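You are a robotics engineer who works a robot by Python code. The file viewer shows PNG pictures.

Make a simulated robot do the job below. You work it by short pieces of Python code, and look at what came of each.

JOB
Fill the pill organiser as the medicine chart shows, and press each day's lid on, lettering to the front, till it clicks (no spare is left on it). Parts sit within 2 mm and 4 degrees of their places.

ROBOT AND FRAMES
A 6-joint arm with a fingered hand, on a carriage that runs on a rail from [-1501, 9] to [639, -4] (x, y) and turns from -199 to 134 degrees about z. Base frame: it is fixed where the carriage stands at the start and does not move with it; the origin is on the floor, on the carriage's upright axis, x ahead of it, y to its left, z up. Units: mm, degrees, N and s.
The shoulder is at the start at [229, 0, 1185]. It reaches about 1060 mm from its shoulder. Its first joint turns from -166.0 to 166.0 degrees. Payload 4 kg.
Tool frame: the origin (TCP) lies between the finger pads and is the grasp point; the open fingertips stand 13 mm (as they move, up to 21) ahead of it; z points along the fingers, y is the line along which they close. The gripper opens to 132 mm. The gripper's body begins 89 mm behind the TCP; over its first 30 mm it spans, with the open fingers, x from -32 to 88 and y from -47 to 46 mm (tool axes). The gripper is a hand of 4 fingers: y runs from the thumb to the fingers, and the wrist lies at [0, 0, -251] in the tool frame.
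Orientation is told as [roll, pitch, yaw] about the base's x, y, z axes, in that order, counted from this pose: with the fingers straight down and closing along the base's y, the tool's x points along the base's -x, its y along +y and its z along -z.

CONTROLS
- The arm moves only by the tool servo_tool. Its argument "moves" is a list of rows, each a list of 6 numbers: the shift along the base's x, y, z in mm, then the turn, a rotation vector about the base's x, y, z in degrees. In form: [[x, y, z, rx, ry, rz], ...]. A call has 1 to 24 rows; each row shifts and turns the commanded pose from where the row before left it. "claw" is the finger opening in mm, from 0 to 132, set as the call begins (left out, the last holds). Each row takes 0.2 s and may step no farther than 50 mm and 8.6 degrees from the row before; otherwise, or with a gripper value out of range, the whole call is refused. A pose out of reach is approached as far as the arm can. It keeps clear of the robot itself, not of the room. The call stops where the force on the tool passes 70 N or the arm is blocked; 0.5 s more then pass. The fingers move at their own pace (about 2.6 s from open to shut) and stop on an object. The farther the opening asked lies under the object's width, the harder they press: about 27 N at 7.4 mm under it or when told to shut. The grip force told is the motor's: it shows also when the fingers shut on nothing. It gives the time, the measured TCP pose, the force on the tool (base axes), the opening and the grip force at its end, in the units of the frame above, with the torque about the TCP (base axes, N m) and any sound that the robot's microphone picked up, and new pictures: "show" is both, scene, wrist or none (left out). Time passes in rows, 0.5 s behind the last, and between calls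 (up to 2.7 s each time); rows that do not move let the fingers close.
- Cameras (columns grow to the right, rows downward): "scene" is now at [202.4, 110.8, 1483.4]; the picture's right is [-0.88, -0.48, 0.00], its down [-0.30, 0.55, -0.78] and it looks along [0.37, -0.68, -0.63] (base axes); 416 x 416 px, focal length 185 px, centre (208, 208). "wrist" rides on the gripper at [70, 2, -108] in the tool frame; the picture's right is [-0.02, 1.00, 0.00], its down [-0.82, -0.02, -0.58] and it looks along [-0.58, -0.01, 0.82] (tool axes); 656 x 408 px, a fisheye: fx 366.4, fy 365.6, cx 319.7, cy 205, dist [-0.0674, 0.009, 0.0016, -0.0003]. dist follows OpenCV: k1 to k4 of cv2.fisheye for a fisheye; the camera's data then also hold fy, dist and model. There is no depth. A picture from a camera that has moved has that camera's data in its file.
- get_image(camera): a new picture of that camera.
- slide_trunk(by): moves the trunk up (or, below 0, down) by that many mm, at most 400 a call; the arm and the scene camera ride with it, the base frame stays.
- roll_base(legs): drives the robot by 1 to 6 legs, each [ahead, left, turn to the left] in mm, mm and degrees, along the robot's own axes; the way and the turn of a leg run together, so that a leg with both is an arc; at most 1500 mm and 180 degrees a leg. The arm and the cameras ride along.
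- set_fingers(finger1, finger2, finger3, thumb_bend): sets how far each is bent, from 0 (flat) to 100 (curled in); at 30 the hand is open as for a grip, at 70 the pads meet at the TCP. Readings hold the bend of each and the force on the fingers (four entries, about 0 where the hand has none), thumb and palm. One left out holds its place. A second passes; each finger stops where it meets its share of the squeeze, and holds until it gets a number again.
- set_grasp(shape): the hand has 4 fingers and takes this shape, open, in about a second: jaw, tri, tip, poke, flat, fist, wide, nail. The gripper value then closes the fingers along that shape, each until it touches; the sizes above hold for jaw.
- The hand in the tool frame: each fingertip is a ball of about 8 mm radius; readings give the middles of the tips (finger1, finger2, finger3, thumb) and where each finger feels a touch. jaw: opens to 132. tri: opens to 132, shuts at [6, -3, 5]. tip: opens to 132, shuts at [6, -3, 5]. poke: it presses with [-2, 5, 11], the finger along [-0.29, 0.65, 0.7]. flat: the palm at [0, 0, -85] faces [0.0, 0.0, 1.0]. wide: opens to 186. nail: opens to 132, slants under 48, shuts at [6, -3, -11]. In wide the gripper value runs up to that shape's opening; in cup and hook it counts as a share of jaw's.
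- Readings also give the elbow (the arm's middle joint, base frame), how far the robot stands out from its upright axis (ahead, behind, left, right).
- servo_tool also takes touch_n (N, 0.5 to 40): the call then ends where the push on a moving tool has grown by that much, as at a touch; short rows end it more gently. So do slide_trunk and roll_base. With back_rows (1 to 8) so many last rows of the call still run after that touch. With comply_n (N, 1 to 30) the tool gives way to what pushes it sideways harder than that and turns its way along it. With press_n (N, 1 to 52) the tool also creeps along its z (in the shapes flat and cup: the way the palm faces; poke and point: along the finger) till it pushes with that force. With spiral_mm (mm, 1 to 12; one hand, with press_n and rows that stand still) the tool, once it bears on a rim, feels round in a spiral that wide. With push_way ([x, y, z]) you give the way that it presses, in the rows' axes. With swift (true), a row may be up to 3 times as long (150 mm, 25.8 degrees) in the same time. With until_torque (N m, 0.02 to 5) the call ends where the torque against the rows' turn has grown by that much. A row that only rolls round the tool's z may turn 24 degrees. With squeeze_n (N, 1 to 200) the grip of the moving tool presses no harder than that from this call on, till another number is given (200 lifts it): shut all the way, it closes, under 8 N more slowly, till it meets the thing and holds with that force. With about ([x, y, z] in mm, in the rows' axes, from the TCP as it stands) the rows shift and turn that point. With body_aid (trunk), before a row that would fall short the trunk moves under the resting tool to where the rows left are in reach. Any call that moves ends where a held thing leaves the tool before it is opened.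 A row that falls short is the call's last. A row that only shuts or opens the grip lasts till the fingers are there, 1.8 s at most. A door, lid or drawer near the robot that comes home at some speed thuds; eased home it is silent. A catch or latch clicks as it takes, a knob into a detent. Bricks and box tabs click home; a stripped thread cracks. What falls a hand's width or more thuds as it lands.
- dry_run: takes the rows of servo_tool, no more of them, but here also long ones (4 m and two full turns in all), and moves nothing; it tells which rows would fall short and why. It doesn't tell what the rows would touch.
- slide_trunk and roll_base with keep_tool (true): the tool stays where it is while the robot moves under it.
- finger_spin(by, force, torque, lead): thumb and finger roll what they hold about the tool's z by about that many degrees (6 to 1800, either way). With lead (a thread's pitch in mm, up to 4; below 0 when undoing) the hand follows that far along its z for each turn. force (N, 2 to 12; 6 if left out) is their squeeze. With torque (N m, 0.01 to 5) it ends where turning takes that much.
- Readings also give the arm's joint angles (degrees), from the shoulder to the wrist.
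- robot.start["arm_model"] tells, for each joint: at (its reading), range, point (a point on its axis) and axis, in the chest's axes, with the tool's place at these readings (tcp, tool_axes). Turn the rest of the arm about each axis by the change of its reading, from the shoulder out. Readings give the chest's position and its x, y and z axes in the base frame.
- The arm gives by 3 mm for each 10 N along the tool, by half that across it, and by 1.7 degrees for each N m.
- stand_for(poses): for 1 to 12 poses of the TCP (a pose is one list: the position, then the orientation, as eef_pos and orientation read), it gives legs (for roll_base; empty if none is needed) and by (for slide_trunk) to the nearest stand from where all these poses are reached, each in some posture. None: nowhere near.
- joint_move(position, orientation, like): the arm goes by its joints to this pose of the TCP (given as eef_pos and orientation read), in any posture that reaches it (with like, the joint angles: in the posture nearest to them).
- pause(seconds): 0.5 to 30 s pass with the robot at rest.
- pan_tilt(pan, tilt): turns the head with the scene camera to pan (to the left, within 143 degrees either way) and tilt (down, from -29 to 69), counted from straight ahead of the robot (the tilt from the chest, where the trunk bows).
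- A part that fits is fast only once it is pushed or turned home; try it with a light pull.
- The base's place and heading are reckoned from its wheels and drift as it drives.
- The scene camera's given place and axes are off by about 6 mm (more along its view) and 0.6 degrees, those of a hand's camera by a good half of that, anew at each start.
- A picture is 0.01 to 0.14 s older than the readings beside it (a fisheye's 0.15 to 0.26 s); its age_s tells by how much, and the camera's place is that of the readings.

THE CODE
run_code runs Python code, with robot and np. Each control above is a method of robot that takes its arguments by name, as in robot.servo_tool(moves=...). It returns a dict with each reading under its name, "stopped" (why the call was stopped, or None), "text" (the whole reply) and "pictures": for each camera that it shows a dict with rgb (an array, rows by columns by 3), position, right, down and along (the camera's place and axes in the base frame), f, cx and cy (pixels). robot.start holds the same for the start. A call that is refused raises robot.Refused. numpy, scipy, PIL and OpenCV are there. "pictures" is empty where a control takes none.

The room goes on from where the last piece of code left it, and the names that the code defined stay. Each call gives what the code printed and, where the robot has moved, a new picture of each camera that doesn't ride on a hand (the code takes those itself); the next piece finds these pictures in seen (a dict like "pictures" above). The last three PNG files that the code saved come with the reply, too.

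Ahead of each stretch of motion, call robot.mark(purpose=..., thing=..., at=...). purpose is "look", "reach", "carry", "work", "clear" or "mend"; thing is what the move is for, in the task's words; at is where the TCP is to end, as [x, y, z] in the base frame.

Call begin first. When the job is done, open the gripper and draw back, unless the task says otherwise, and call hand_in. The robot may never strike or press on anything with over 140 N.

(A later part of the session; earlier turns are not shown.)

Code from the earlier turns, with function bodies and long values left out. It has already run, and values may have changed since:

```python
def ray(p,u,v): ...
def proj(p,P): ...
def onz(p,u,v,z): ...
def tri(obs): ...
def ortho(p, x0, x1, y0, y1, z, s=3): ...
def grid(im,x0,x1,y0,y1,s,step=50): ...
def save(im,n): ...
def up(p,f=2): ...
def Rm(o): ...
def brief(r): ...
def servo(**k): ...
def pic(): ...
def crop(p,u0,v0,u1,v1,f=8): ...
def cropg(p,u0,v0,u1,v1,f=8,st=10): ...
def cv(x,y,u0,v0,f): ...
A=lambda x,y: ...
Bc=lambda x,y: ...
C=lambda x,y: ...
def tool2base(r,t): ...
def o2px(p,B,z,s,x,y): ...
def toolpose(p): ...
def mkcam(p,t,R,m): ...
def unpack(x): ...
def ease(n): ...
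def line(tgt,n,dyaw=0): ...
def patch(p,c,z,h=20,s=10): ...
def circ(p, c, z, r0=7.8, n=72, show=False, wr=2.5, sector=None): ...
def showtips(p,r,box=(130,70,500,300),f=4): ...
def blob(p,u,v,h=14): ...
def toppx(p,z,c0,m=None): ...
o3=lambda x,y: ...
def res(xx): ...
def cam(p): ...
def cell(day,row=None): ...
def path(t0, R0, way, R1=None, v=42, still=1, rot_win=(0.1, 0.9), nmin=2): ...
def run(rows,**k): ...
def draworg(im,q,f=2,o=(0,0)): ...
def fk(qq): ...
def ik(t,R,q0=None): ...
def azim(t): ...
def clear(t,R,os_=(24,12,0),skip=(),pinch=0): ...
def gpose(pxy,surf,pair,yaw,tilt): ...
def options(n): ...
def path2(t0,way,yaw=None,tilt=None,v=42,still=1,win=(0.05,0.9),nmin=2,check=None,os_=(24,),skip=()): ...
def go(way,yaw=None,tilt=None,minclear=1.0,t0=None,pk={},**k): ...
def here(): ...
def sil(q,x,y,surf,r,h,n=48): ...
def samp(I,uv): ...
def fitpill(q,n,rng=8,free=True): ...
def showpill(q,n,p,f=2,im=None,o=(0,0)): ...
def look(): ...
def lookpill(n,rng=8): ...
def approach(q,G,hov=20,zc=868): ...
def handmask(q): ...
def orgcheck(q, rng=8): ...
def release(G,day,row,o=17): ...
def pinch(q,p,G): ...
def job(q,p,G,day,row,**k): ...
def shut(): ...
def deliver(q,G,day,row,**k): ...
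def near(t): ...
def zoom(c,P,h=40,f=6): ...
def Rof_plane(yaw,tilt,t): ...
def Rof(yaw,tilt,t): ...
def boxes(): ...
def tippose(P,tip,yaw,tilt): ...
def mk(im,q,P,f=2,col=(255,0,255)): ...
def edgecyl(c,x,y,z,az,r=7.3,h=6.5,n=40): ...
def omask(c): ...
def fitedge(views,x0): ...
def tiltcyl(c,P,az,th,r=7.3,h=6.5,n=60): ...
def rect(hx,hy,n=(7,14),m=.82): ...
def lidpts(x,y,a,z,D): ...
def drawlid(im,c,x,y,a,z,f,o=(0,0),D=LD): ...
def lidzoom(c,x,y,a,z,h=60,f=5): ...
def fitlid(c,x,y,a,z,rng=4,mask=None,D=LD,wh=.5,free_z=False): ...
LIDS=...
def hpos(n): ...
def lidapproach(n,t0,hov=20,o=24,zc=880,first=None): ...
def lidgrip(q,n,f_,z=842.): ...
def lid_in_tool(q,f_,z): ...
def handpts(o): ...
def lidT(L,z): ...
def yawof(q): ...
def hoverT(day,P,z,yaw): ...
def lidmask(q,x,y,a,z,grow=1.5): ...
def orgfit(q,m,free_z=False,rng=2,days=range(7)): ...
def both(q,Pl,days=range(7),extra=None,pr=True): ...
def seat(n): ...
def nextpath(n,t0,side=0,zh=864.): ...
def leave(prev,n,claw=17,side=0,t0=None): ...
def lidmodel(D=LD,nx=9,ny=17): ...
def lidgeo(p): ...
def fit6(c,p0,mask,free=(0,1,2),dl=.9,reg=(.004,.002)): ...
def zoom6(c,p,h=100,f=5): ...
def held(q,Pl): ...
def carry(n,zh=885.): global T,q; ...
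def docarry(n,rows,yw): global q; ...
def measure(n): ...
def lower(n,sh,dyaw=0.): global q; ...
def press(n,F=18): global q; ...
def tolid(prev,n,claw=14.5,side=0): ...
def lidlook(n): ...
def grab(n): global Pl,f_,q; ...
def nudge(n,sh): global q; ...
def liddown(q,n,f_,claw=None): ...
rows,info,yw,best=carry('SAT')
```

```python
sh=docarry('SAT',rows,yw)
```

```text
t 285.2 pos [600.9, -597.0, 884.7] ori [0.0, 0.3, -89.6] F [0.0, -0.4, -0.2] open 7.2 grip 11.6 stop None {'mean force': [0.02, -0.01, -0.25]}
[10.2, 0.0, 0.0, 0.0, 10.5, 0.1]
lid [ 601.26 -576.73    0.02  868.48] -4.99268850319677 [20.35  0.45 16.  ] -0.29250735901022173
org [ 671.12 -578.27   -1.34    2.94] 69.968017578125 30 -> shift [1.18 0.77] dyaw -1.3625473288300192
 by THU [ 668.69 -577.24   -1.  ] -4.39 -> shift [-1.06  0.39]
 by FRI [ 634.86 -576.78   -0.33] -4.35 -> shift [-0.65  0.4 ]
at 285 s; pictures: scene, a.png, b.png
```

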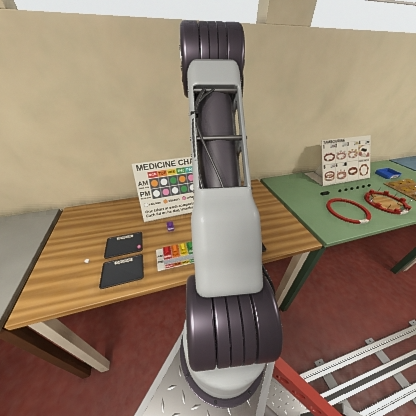

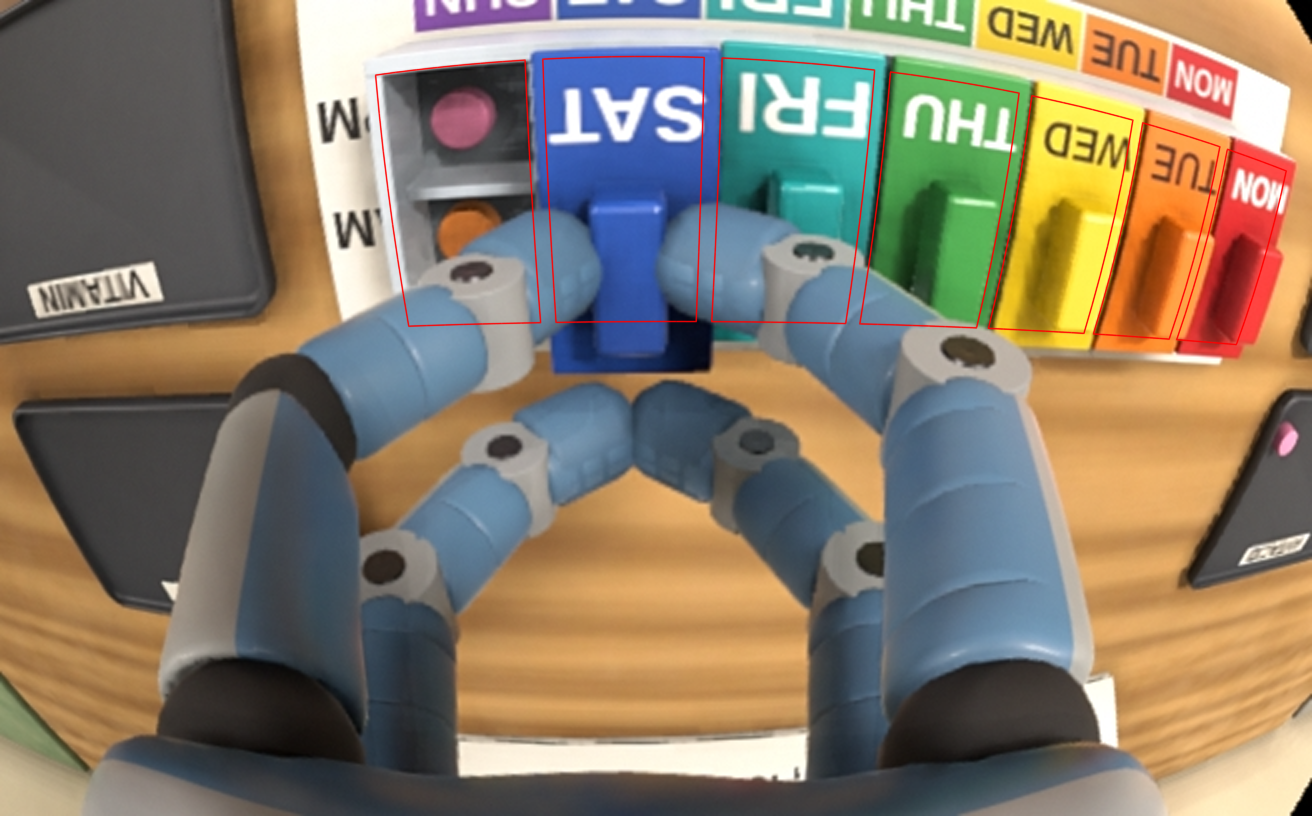

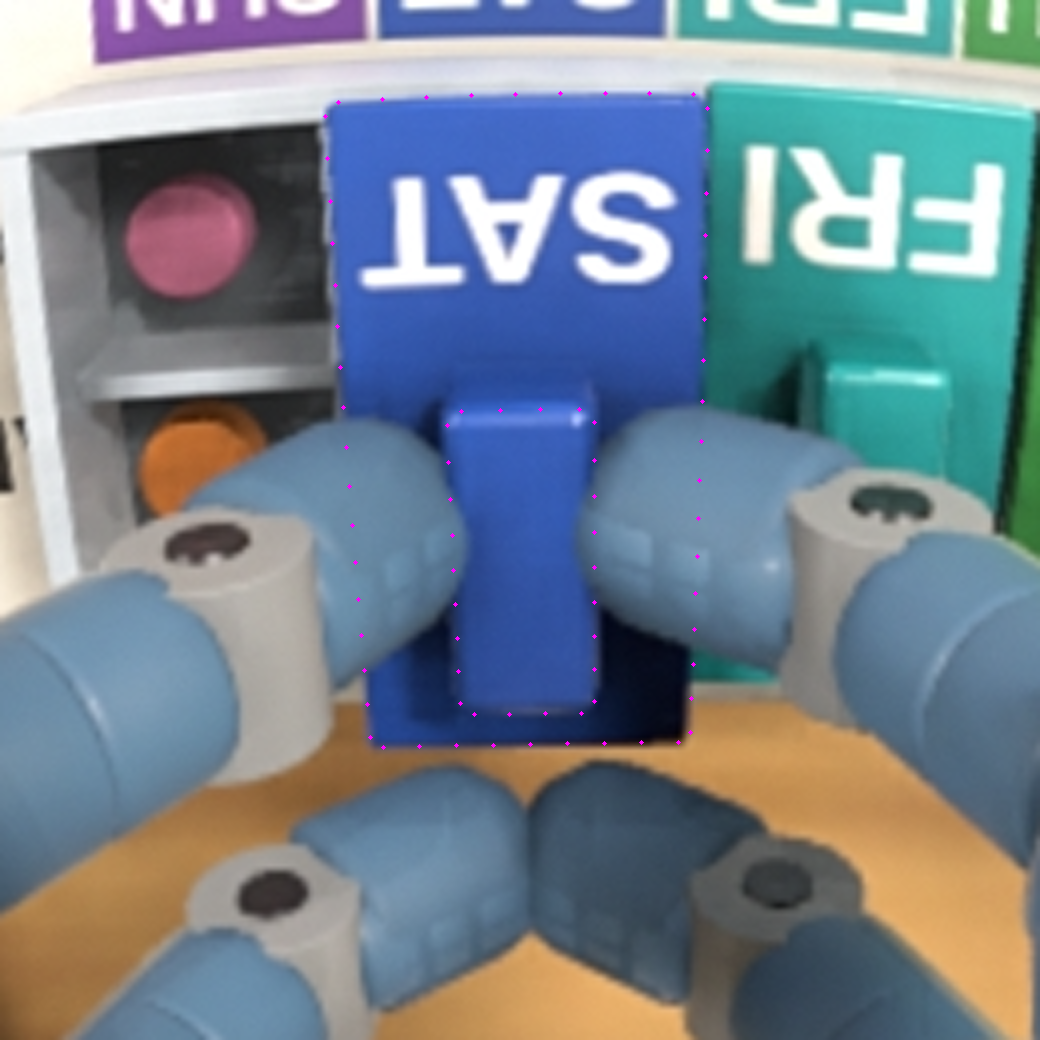

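```python
sh=lower('SAT',[-1.15,.35],dyaw=-.8)
```

```text
t 287.2 pos [599.7, -595.5, 874.0] ori [-0.1, 0.4, -90.6] F [-0.3, -1.0, 1.4] open 6.9 grip 11.5 stop stopped in row 8: the force on the tool changed by as much as was asked; the commanded pose now lies on the row's line, as far along as the tool got {}
[11.5, 0.0, 0.0, 0.1, 11.0, 0.0] [[18.1, 6.9, 5.3], None, None, [18.4, -7.1, 4.2]] [0.01, -0.01, -0.03] None
[ 599.58 -595.77  873.7 ]
lid [ 600.33 -575.34   -0.88  857.82] -4.915026466636094 [20.34  0.53 16.  ] -0.2356886638556298
org [ 669.15 -576.77   -0.67   -0.08] 69.78276824951172 29 -> shift [0.12 0.08] dyaw 0.20856920737793327
 by THU [ 668.99 -576.39   -0.88] -4.23 -> shift [ 0.16 -0.15]
 by FRI [ 634.8  -575.85   -0.46] -4.28 -> shift [ 0.22 -0.06]
at 287 s; pictures: scene, a.png, b.png
```

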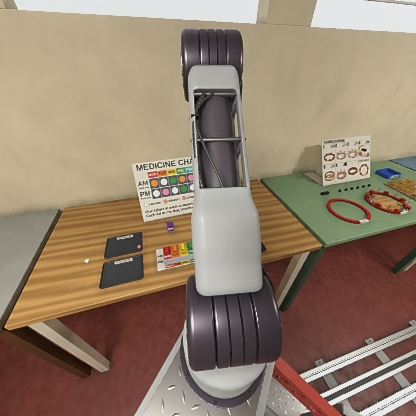

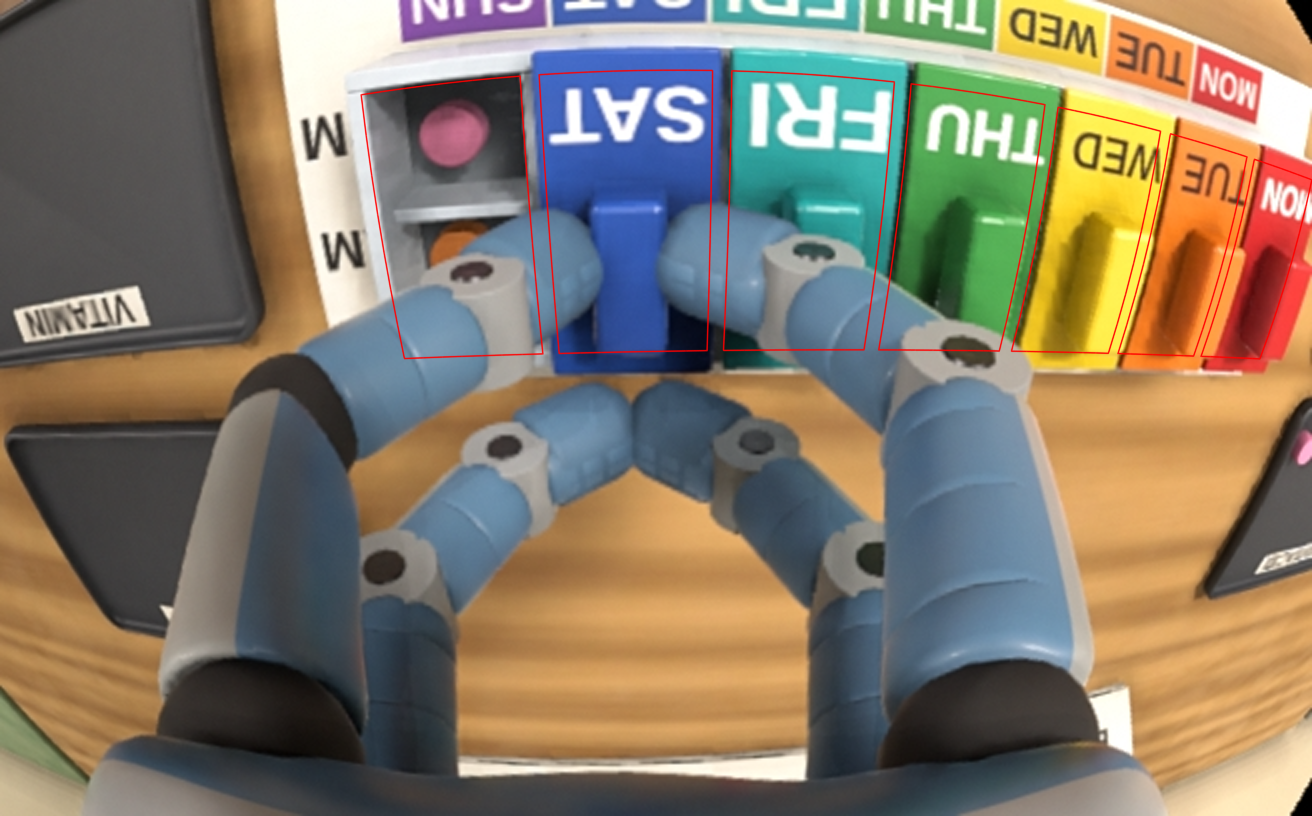

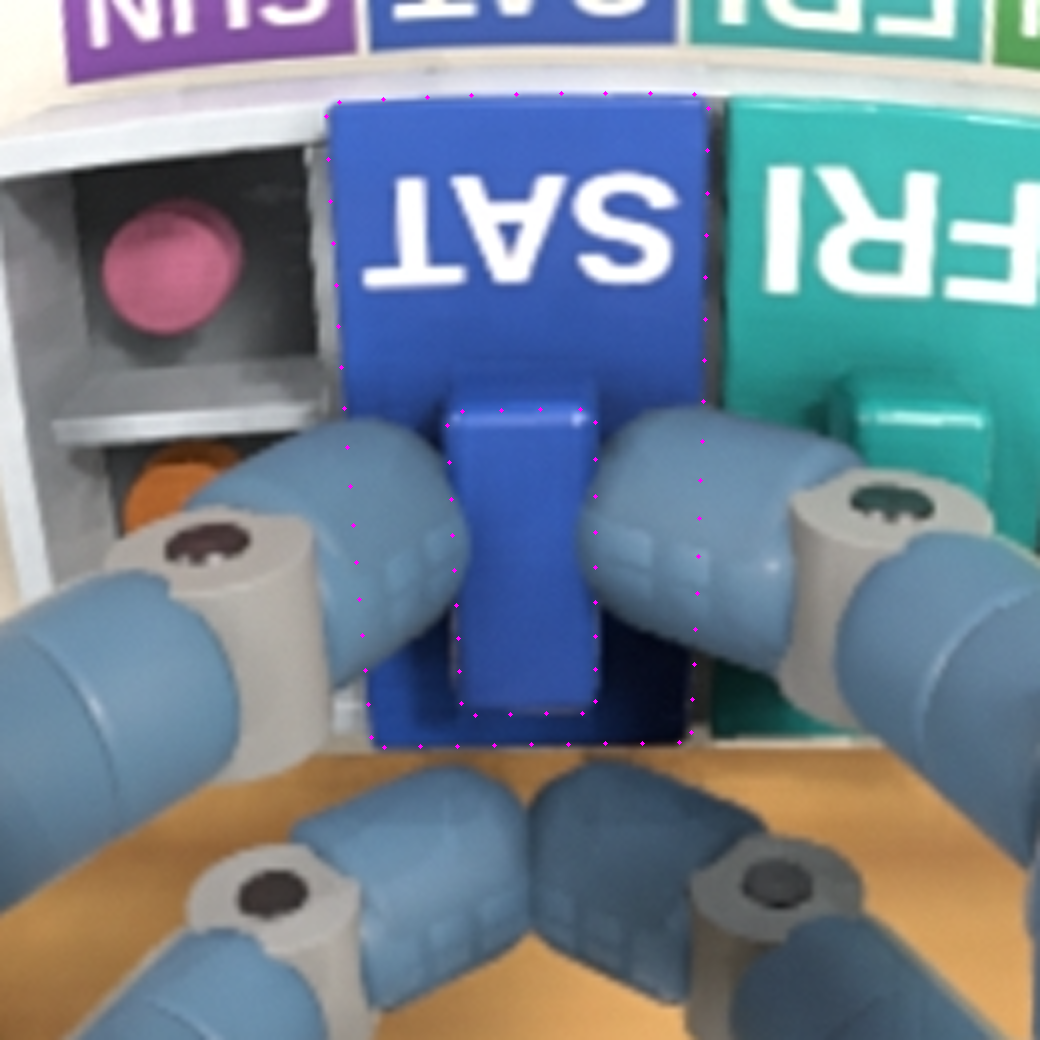

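```python
r=press('SAT')
```

```text
t 288.3 pos [599.7, -595.8, 872.3] ori [0.0, 0.7, -90.6] F [0.6, 0.7, 17.4] open 7.3 grip 12.0 stop None {'mean force': [1.12, 0.5, 13.2]}
heard snap [21.6, 0.0, 0.0, 0.1, 19.2, 0.1] [[18.5, 10.0, 7.1], None, None, [16.6, -8.8, 8.4]]
t 289.4 pos [599.6, -596.9, 873.6] ori [0.0, 0.2, -90.6] F [0.6, 0.4, -4.0] open 6.3 grip 12.2 stop None {'mean force': [0.14, -0.14, -4.15]}
pull 8.133999999999999 None [9.6, 0.0, 0.1, 0.1, 9.2, 0.0]
[ 599.32 -596.25  873.51]
lid [ 600.16 -575.84   -1.02  857.56] -4.958621117708494 [20.38  0.62 16.  ] -0.379331734933976
org [ 668.3  -578.     -0.9    -0.38] 70.0 28 -> shift [-0.56 -0.39] dyaw 0.11717778020834602
 by THU [ 668.56 -576.94   -0.88] -4.28 -> shift [-0.1  -0.21]
 by FRI [ 634.41 -576.35   -0.45] -4.34 -> shift [-0.   -0.07]
at 289 s; pictures: scene, a.png, b.png
```

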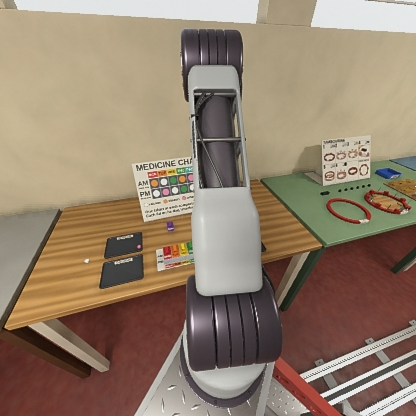

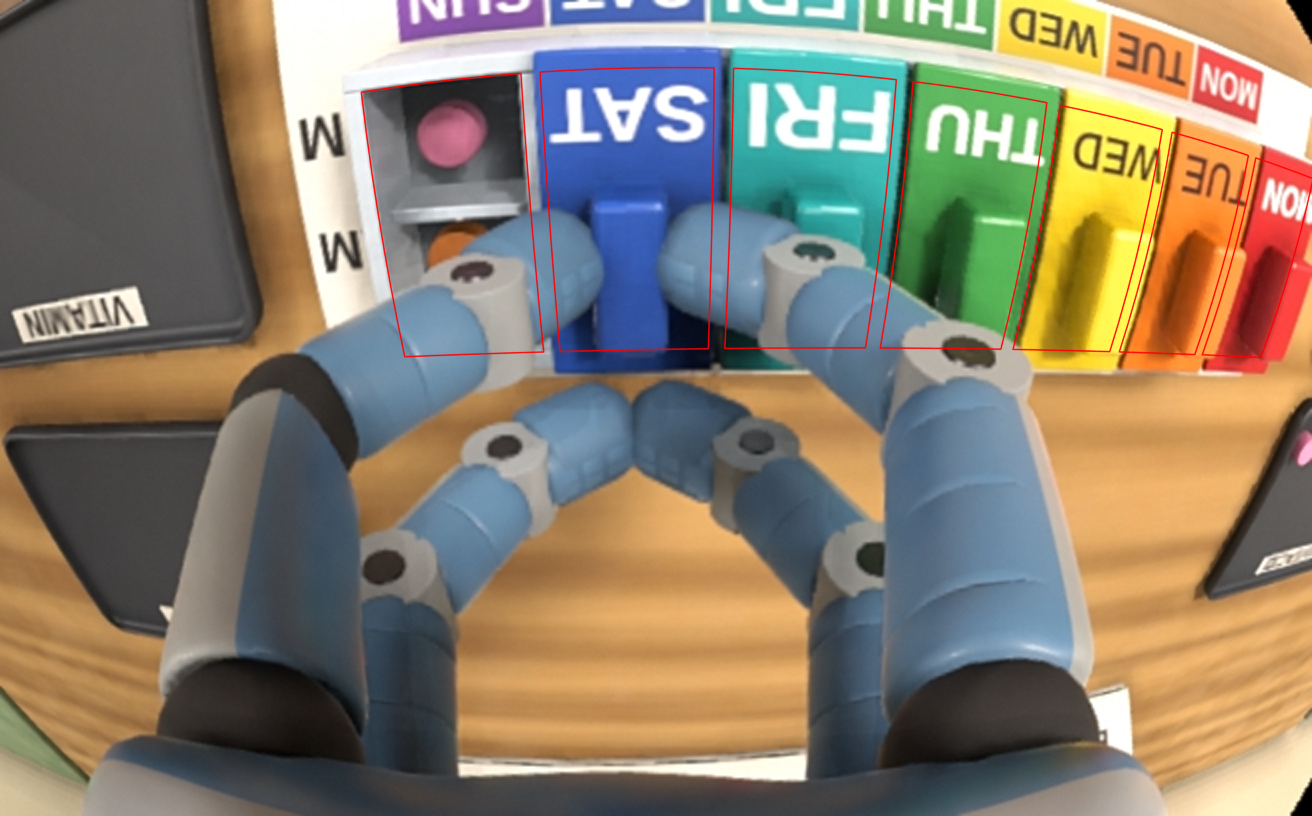

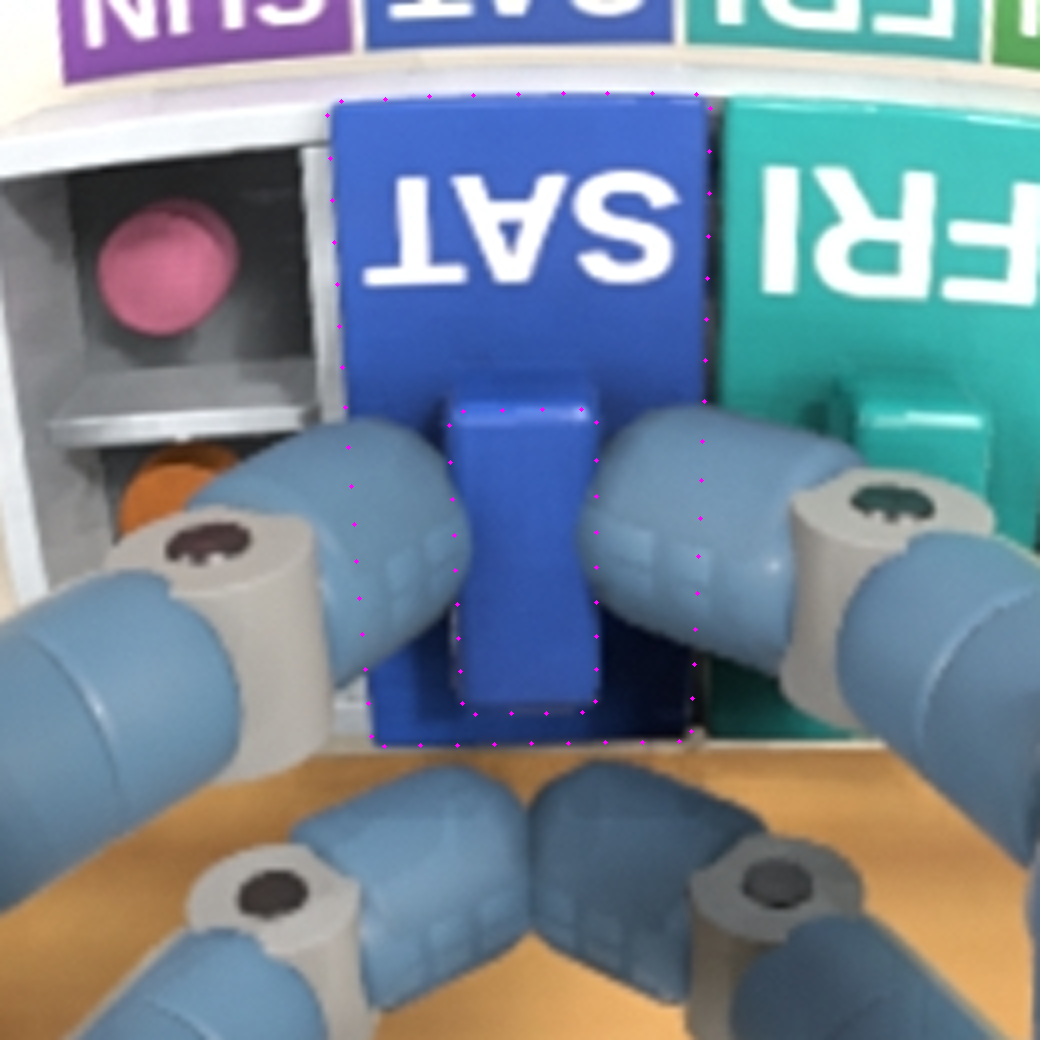

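```python
LIDS['SUN']=(737.,-766.2,0.)
Tg=lidT(LIDS['SUN'],842.); print(clear(Tg,Rof(-90,0,Tg),(17,7),skip=('SUN','SUNh')))
r=tolid('SAT','SUN',claw=14.,side=-.2)
q,f_=lidlook('SUN')
```

```text
(24.0, 'chart')
9 (2.4, 'FRIh') [(1.2, 'FRIh'), (3.5, 'SATh'), (13.0, 'SATh'), (23.0, 'FRIh'), (42.7, 'THU'), (55.5, 'SUN'), (32.5, 'SUNh'), (21.7, 'SUNh'), (16.9, 'SUNh'), (13.2, 'SUNh')]
released [0.6, 0.0, 0.0, 0.0, 0.0, 0.0] 12.5 [0.2, -0.2, -0.1] None None
t 293.3 pos [735.7, -786.4, 864.7] ori [0.1, 0.1, -90.0] F [-0.8, 0.1, 0.6] open 16.0 grip 0.0 stop None {'mean force': [0.33, -0.1, -0.06]}
None
SUN fit [ 736.42 -765.9     0.24] [ 736.37 -765.93   -0.07] -4.911956259409586 was (737.0, -766.2, 0.0) tool (array([20.21, -0.33, 37.97]), np.float64(-0.018661992892594383))
at 293 s; pictures: scene, a.png, b.png
```

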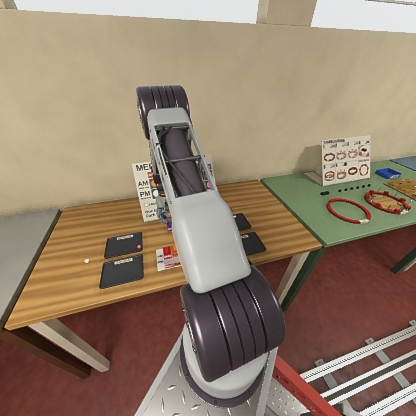

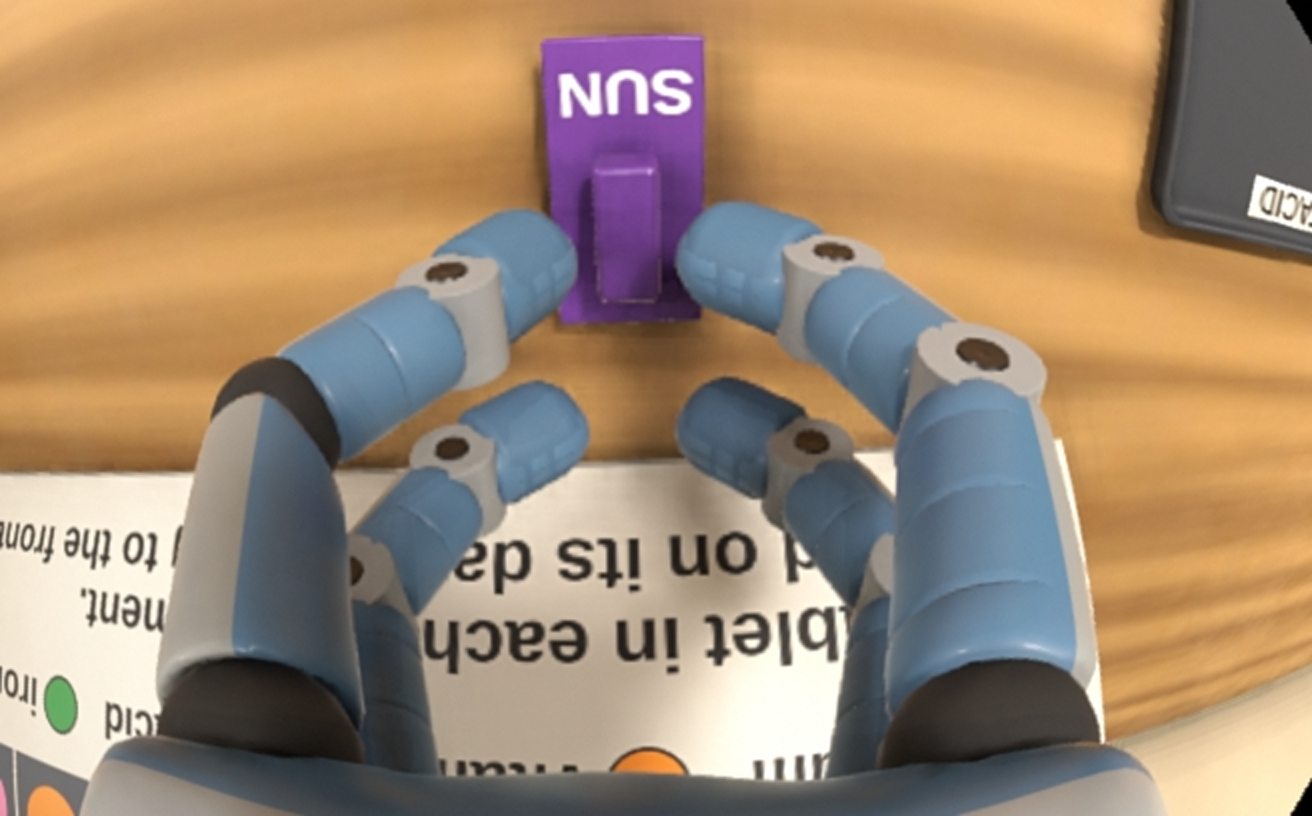

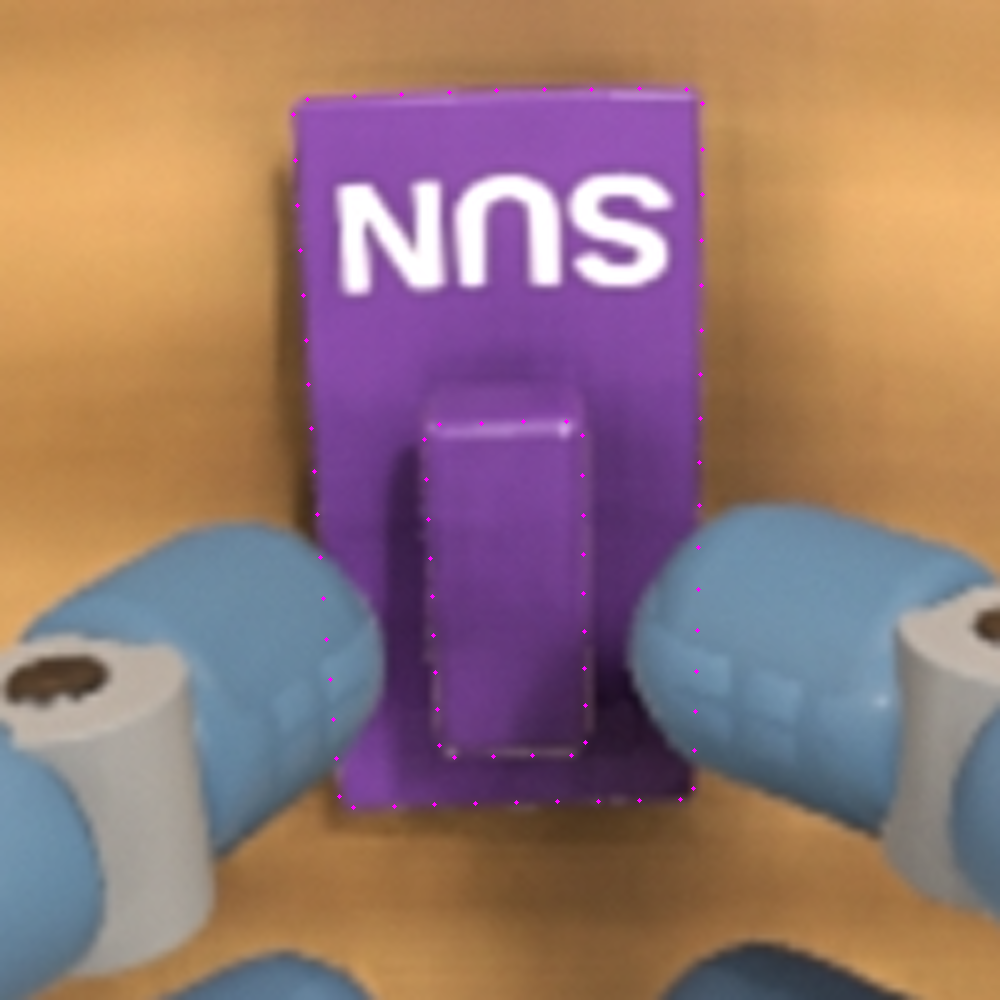

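```python
r=grab('SUN')
rows,info,yw,best=carry('SUN')
```

```text
clear at grip (24.3, 'chart')
step [ -0.25   0.47 -17.64] dyaw 0.0
t 295.7 pos [737.3, -786.6, 843.1] ori [0.1, 0.1, -90.0] F [-0.1, 0.9, -0.1] open 16.2 grip 0.0 stop stopped in row 8: the force on the tool changed by as much as was asked; the commanded pose now lies on the row's line, as far along as the tool got {}
[0.5, 0.1, 0.0, 0.0, 0.0, 0.0] [[17.4, 15.5, 14.6], None, None, None] [[18.3, 16.7, 5.4], [-18.2, 15.9, 4.6], [-17.6, -17.3, 5.2], [17.2, -16.7, 5.9]]
t 297.0 pos [737.4, -786.5, 842.9] ori [0.1, 0.1, -90.0] F [0.7, 0.0, -0.7] open 7.9 grip 11.4 stop None {'mean force': [-0.05, -0.06, 0.63]}
[9.0, 0.0, 0.0, 0.0, 9.1, 0.0] [[18.3, 10.9, 3.4], [-18.2, 5.0, 3.6], [-18.1, -6.1, 3.8], [19.0, -12.9, 5.0]] [[18.1, 6.5, 4.9], None, None, [17.2, -7.4, 4.6]]
held [ 736.53 -766.01   -0.07  827.      0.      0.  ] -5.014341788505439 [20.08 -0.65 15.48] 0.014735816254900364
in hand [20.01 -0.67 16.  ] 0.17795929757458234 -5.10114463585526
10 hand (10.1, 'SATh') lid (6.3, 'SATh') [ 565.9  -595.77  885.  ] -90.75830141006571
[[ 737.1 -786.1  842.4]
 [ 737.1 -786.1  851.4]
 [ 732.8 -781.3  873.5]
 [ 708.7 -754.5  886.9]
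 [ 683.5 -726.5  896.1]
 [ 658.  -698.1  902.5]
 [ 632.  -669.3  903.7]
 [ 606.1 -640.5  904.2]
 [ 580.2 -611.6  904. ]
 [ 567.1 -597.1  893.8]
 [ 565.9 -595.8  885. ]]
at 297 s; pictures: scene, a.png, b.png
```

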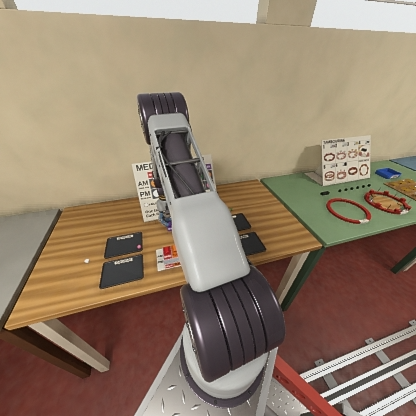

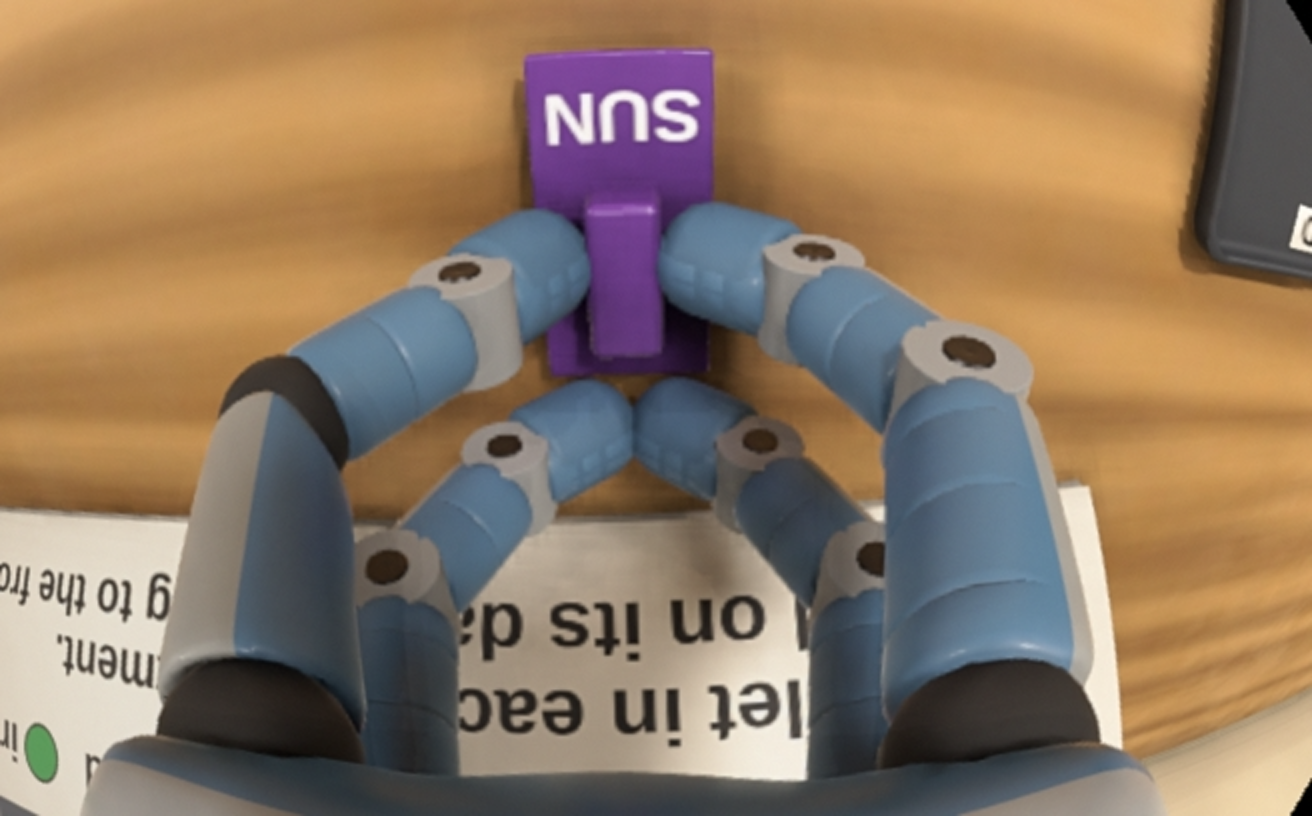

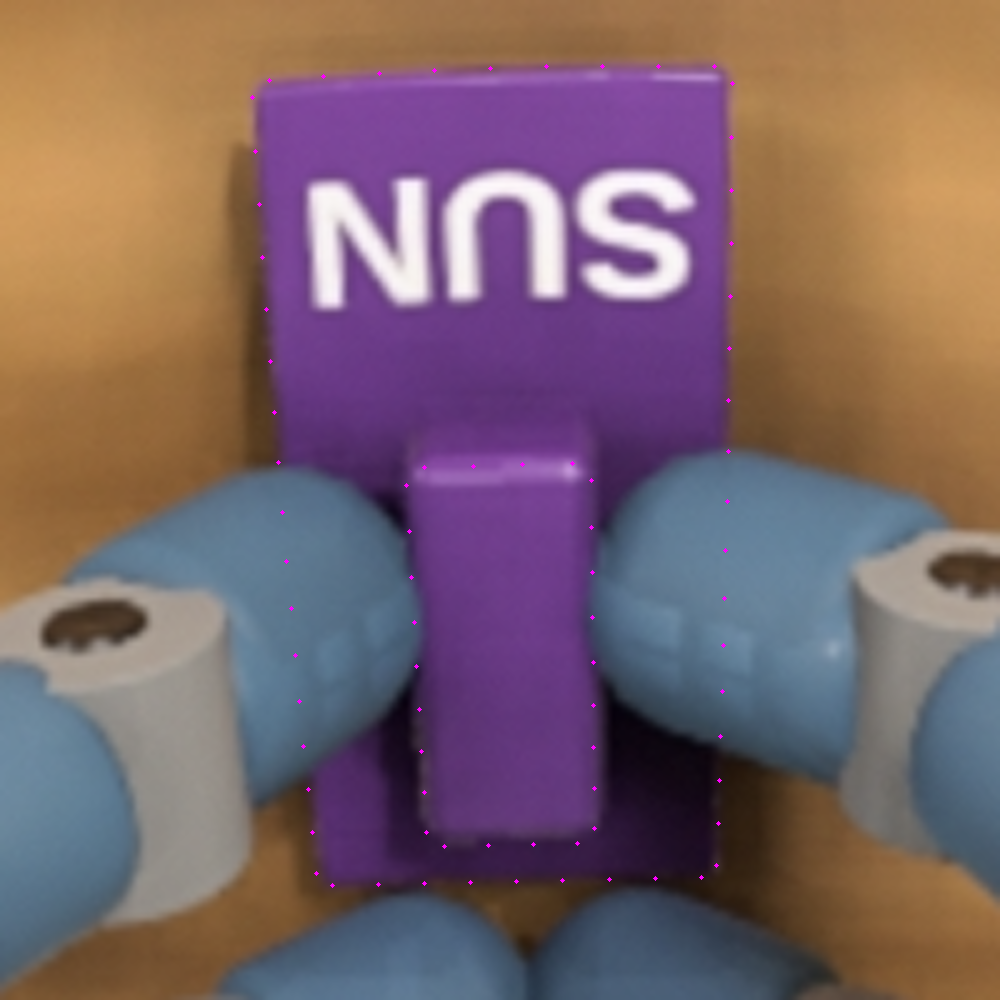

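```python
sh=docarry('SUN',rows,yw)
```

```text
t 299.6 pos [565.5, -593.7, 886.7] ori [0.2, 0.3, -91.0] F [0.5, -0.4, -1.2] open 7.8 grip 12.4 stop None {'mean force': [-0.4, -0.04, -0.3]}
[9.8, 0.1, 0.0, 0.0, 9.9, 0.0]
lid [ 565.51 -574.19   -0.34  869.87] -5.058314663043124 [19.75 -0.51 16.  ] 0.6181966916456145
 by FRI [ 634.46 -576.06   -0.53] -4.11 -> shift [ 0.46 -0.98]
 by SAT [ 600.54 -575.69   -0.71] -4.52 -> shift [ 0.79 -1.05]
at 300 s; pictures: scene, a.png, b.png
```

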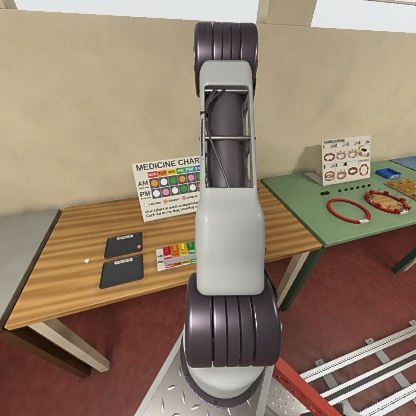

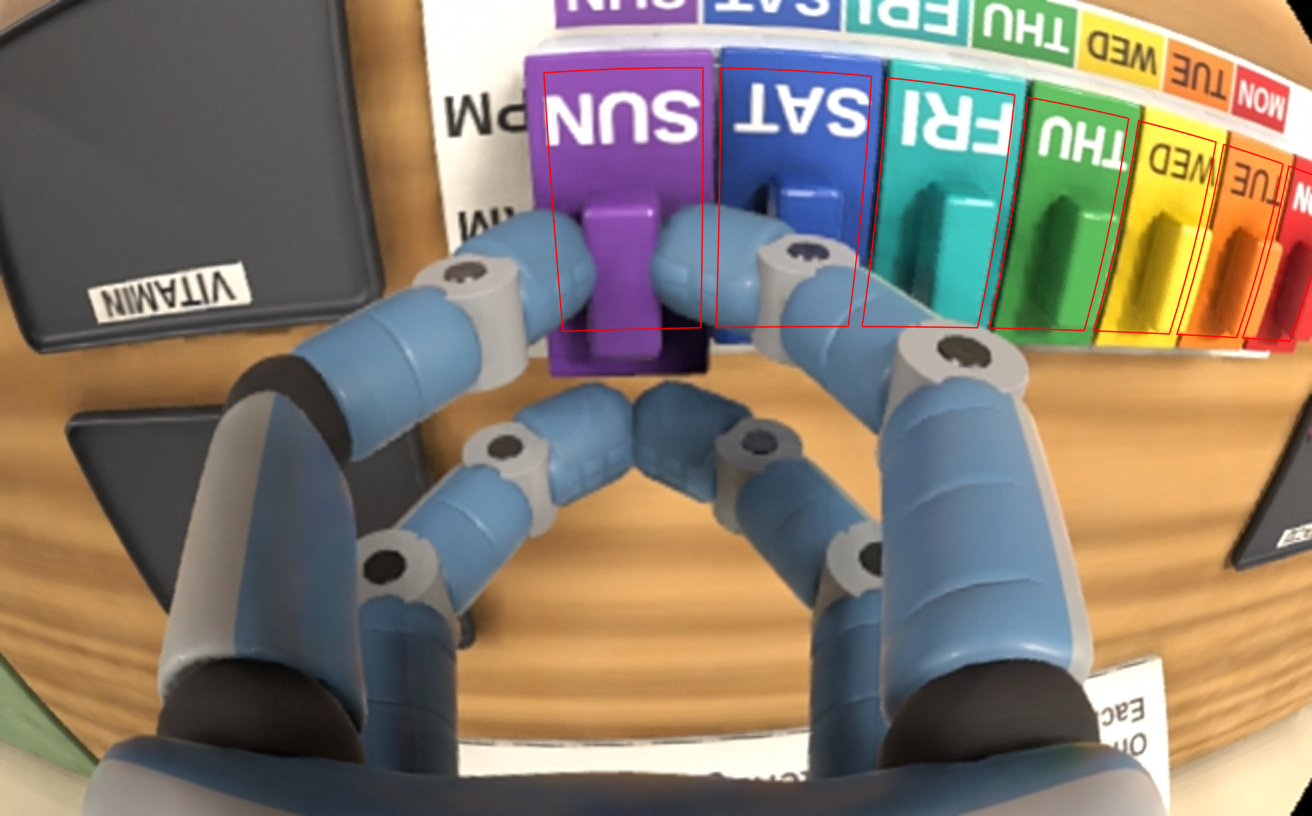

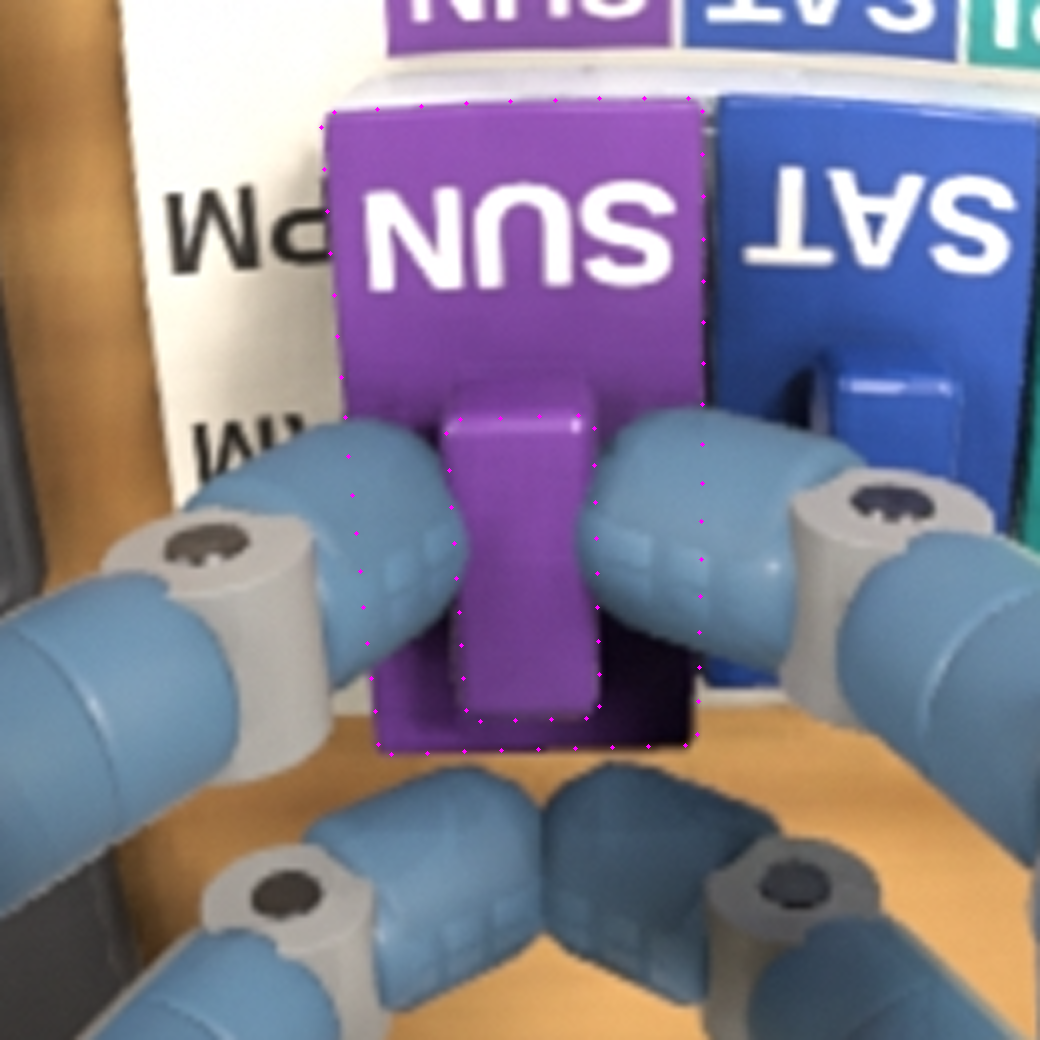

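```python
sh=lower('SUN',[.4,-.9],dyaw=-.3)
```

```text
t 301.6 pos [566.8, -596.1, 872.7] ori [0.2, 0.3, -91.0] F [0.4, 1.3, 0.1] open 7.9 grip 11.3 stop stopped in row 7: the force on the tool changed by as much as was asked; the commanded pose now lies on the row's line, as far along as the tool got {}
[11.8, 0.0, 0.2, 0.0, 10.6, 0.0] [[19.3, 5.7, 5.2], None, None, [18.9, -7.0, 4.7]] [0.01, -0.01, 0.03] None
[ 566.66 -595.95  873.32]
lid [ 566.72 -575.83   -1.15  857.42] -4.715488067633812 [20.04 -0.33 16.  ] -0.17230592381722887
 by FRI [ 635.11 -576.22   -0.61] -3.75 -> shift [-0.11  0.51]
 by SAT [ 601.05 -575.89   -0.92] -4.43 -> shift [0.08 0.39]
at 302 s; pictures: scene, a.png, b.png
```

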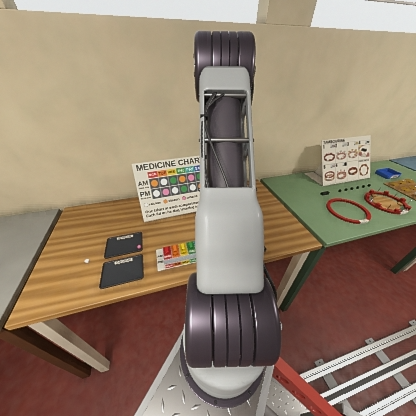

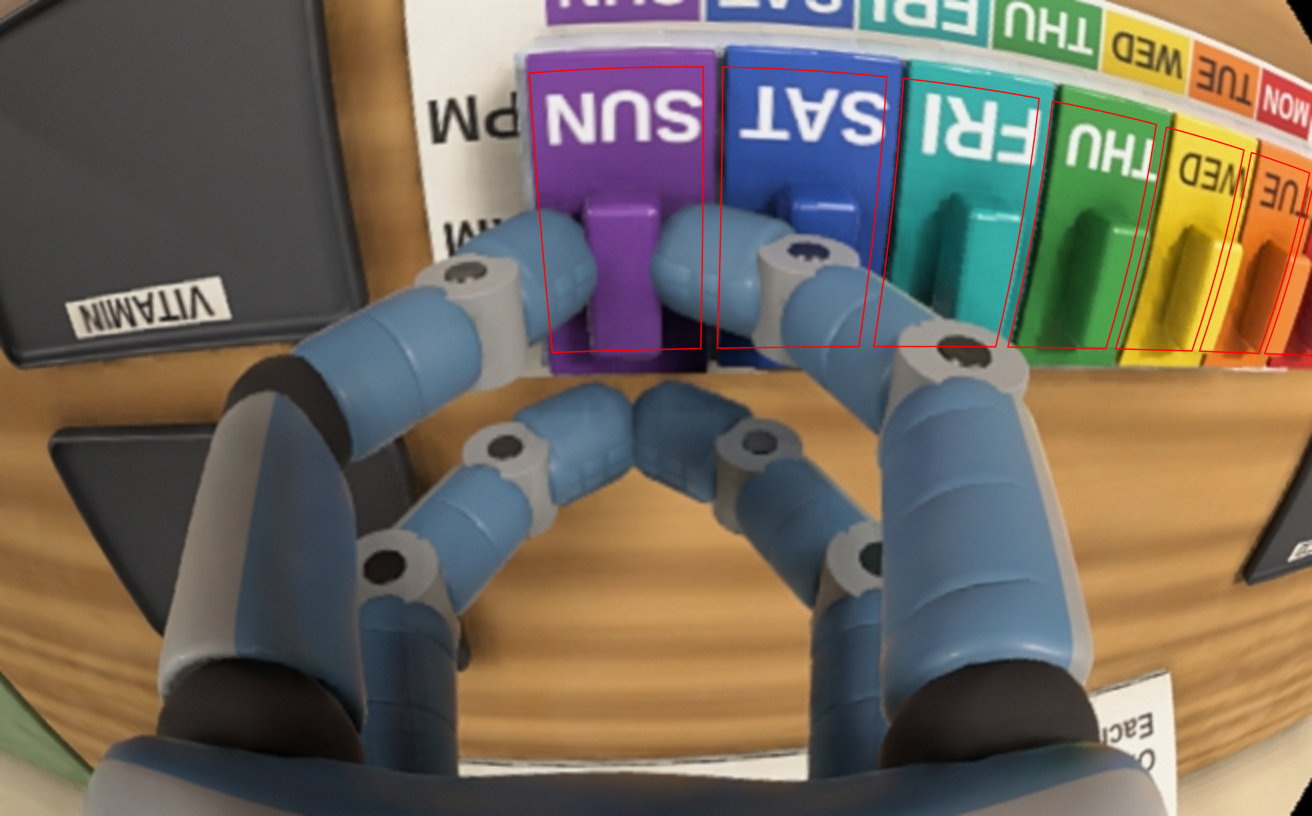

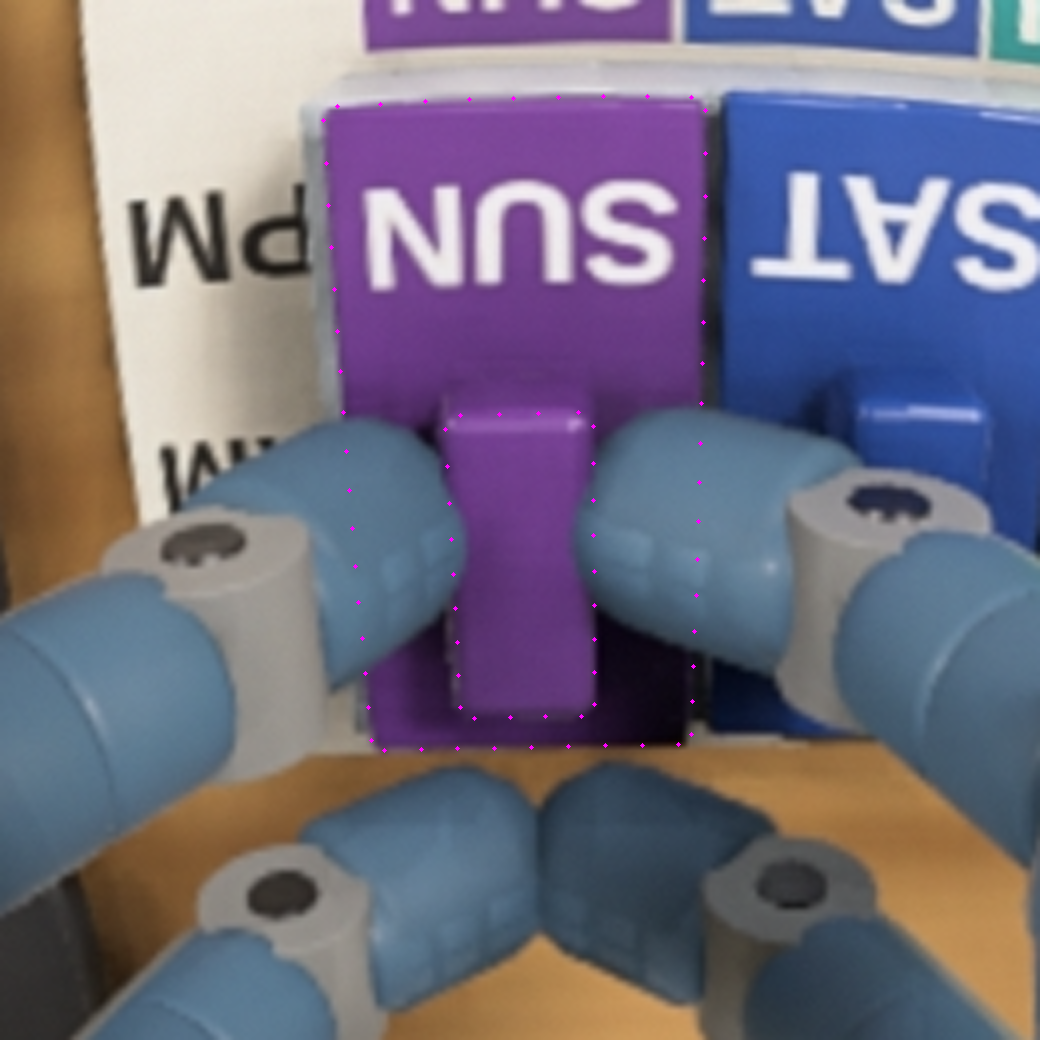

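```python
r=press('SUN')
```

```text
t 302.8 pos [566.1, -596.2, 872.0] ori [0.1, 0.5, -91.0] F [1.3, 4.1, 17.2] open 8.6 grip 11.8 stop None {'mean force': [1.37, 2.9, 14.06]}
heard snap [24.2, 0.1, 0.0, 0.0, 18.0, 0.1] [[17.7, 10.4, 6.1], None, None, [16.7, -8.9, 8.6]]
t 303.9 pos [566.3, -595.7, 872.6] ori [0.0, 0.0, -91.0] F [0.4, 1.7, -1.2] open 8.0 grip 12.0 stop None {'mean force': [1.29, 2.25, -1.73]}
pull 8.052 None [11.1, 0.1, 0.1, 0.1, 9.3, 0.0]
[ 566.27 -595.37  872.52]
lid [ 566.69 -575.13   -0.94  856.53] -4.99128086729483 [20.23  0.04 16.  ] 0.12009322846070813
 by FRI [ 634.95 -576.02   -0.3 ] -4.12 -> shift [-0.24  0.01]
 by SAT [ 600.74 -575.65   -0.7 ] -4.88 -> shift [-0.19 -0.07]
at 304 s; pictures: scene, a.png, b.png
```

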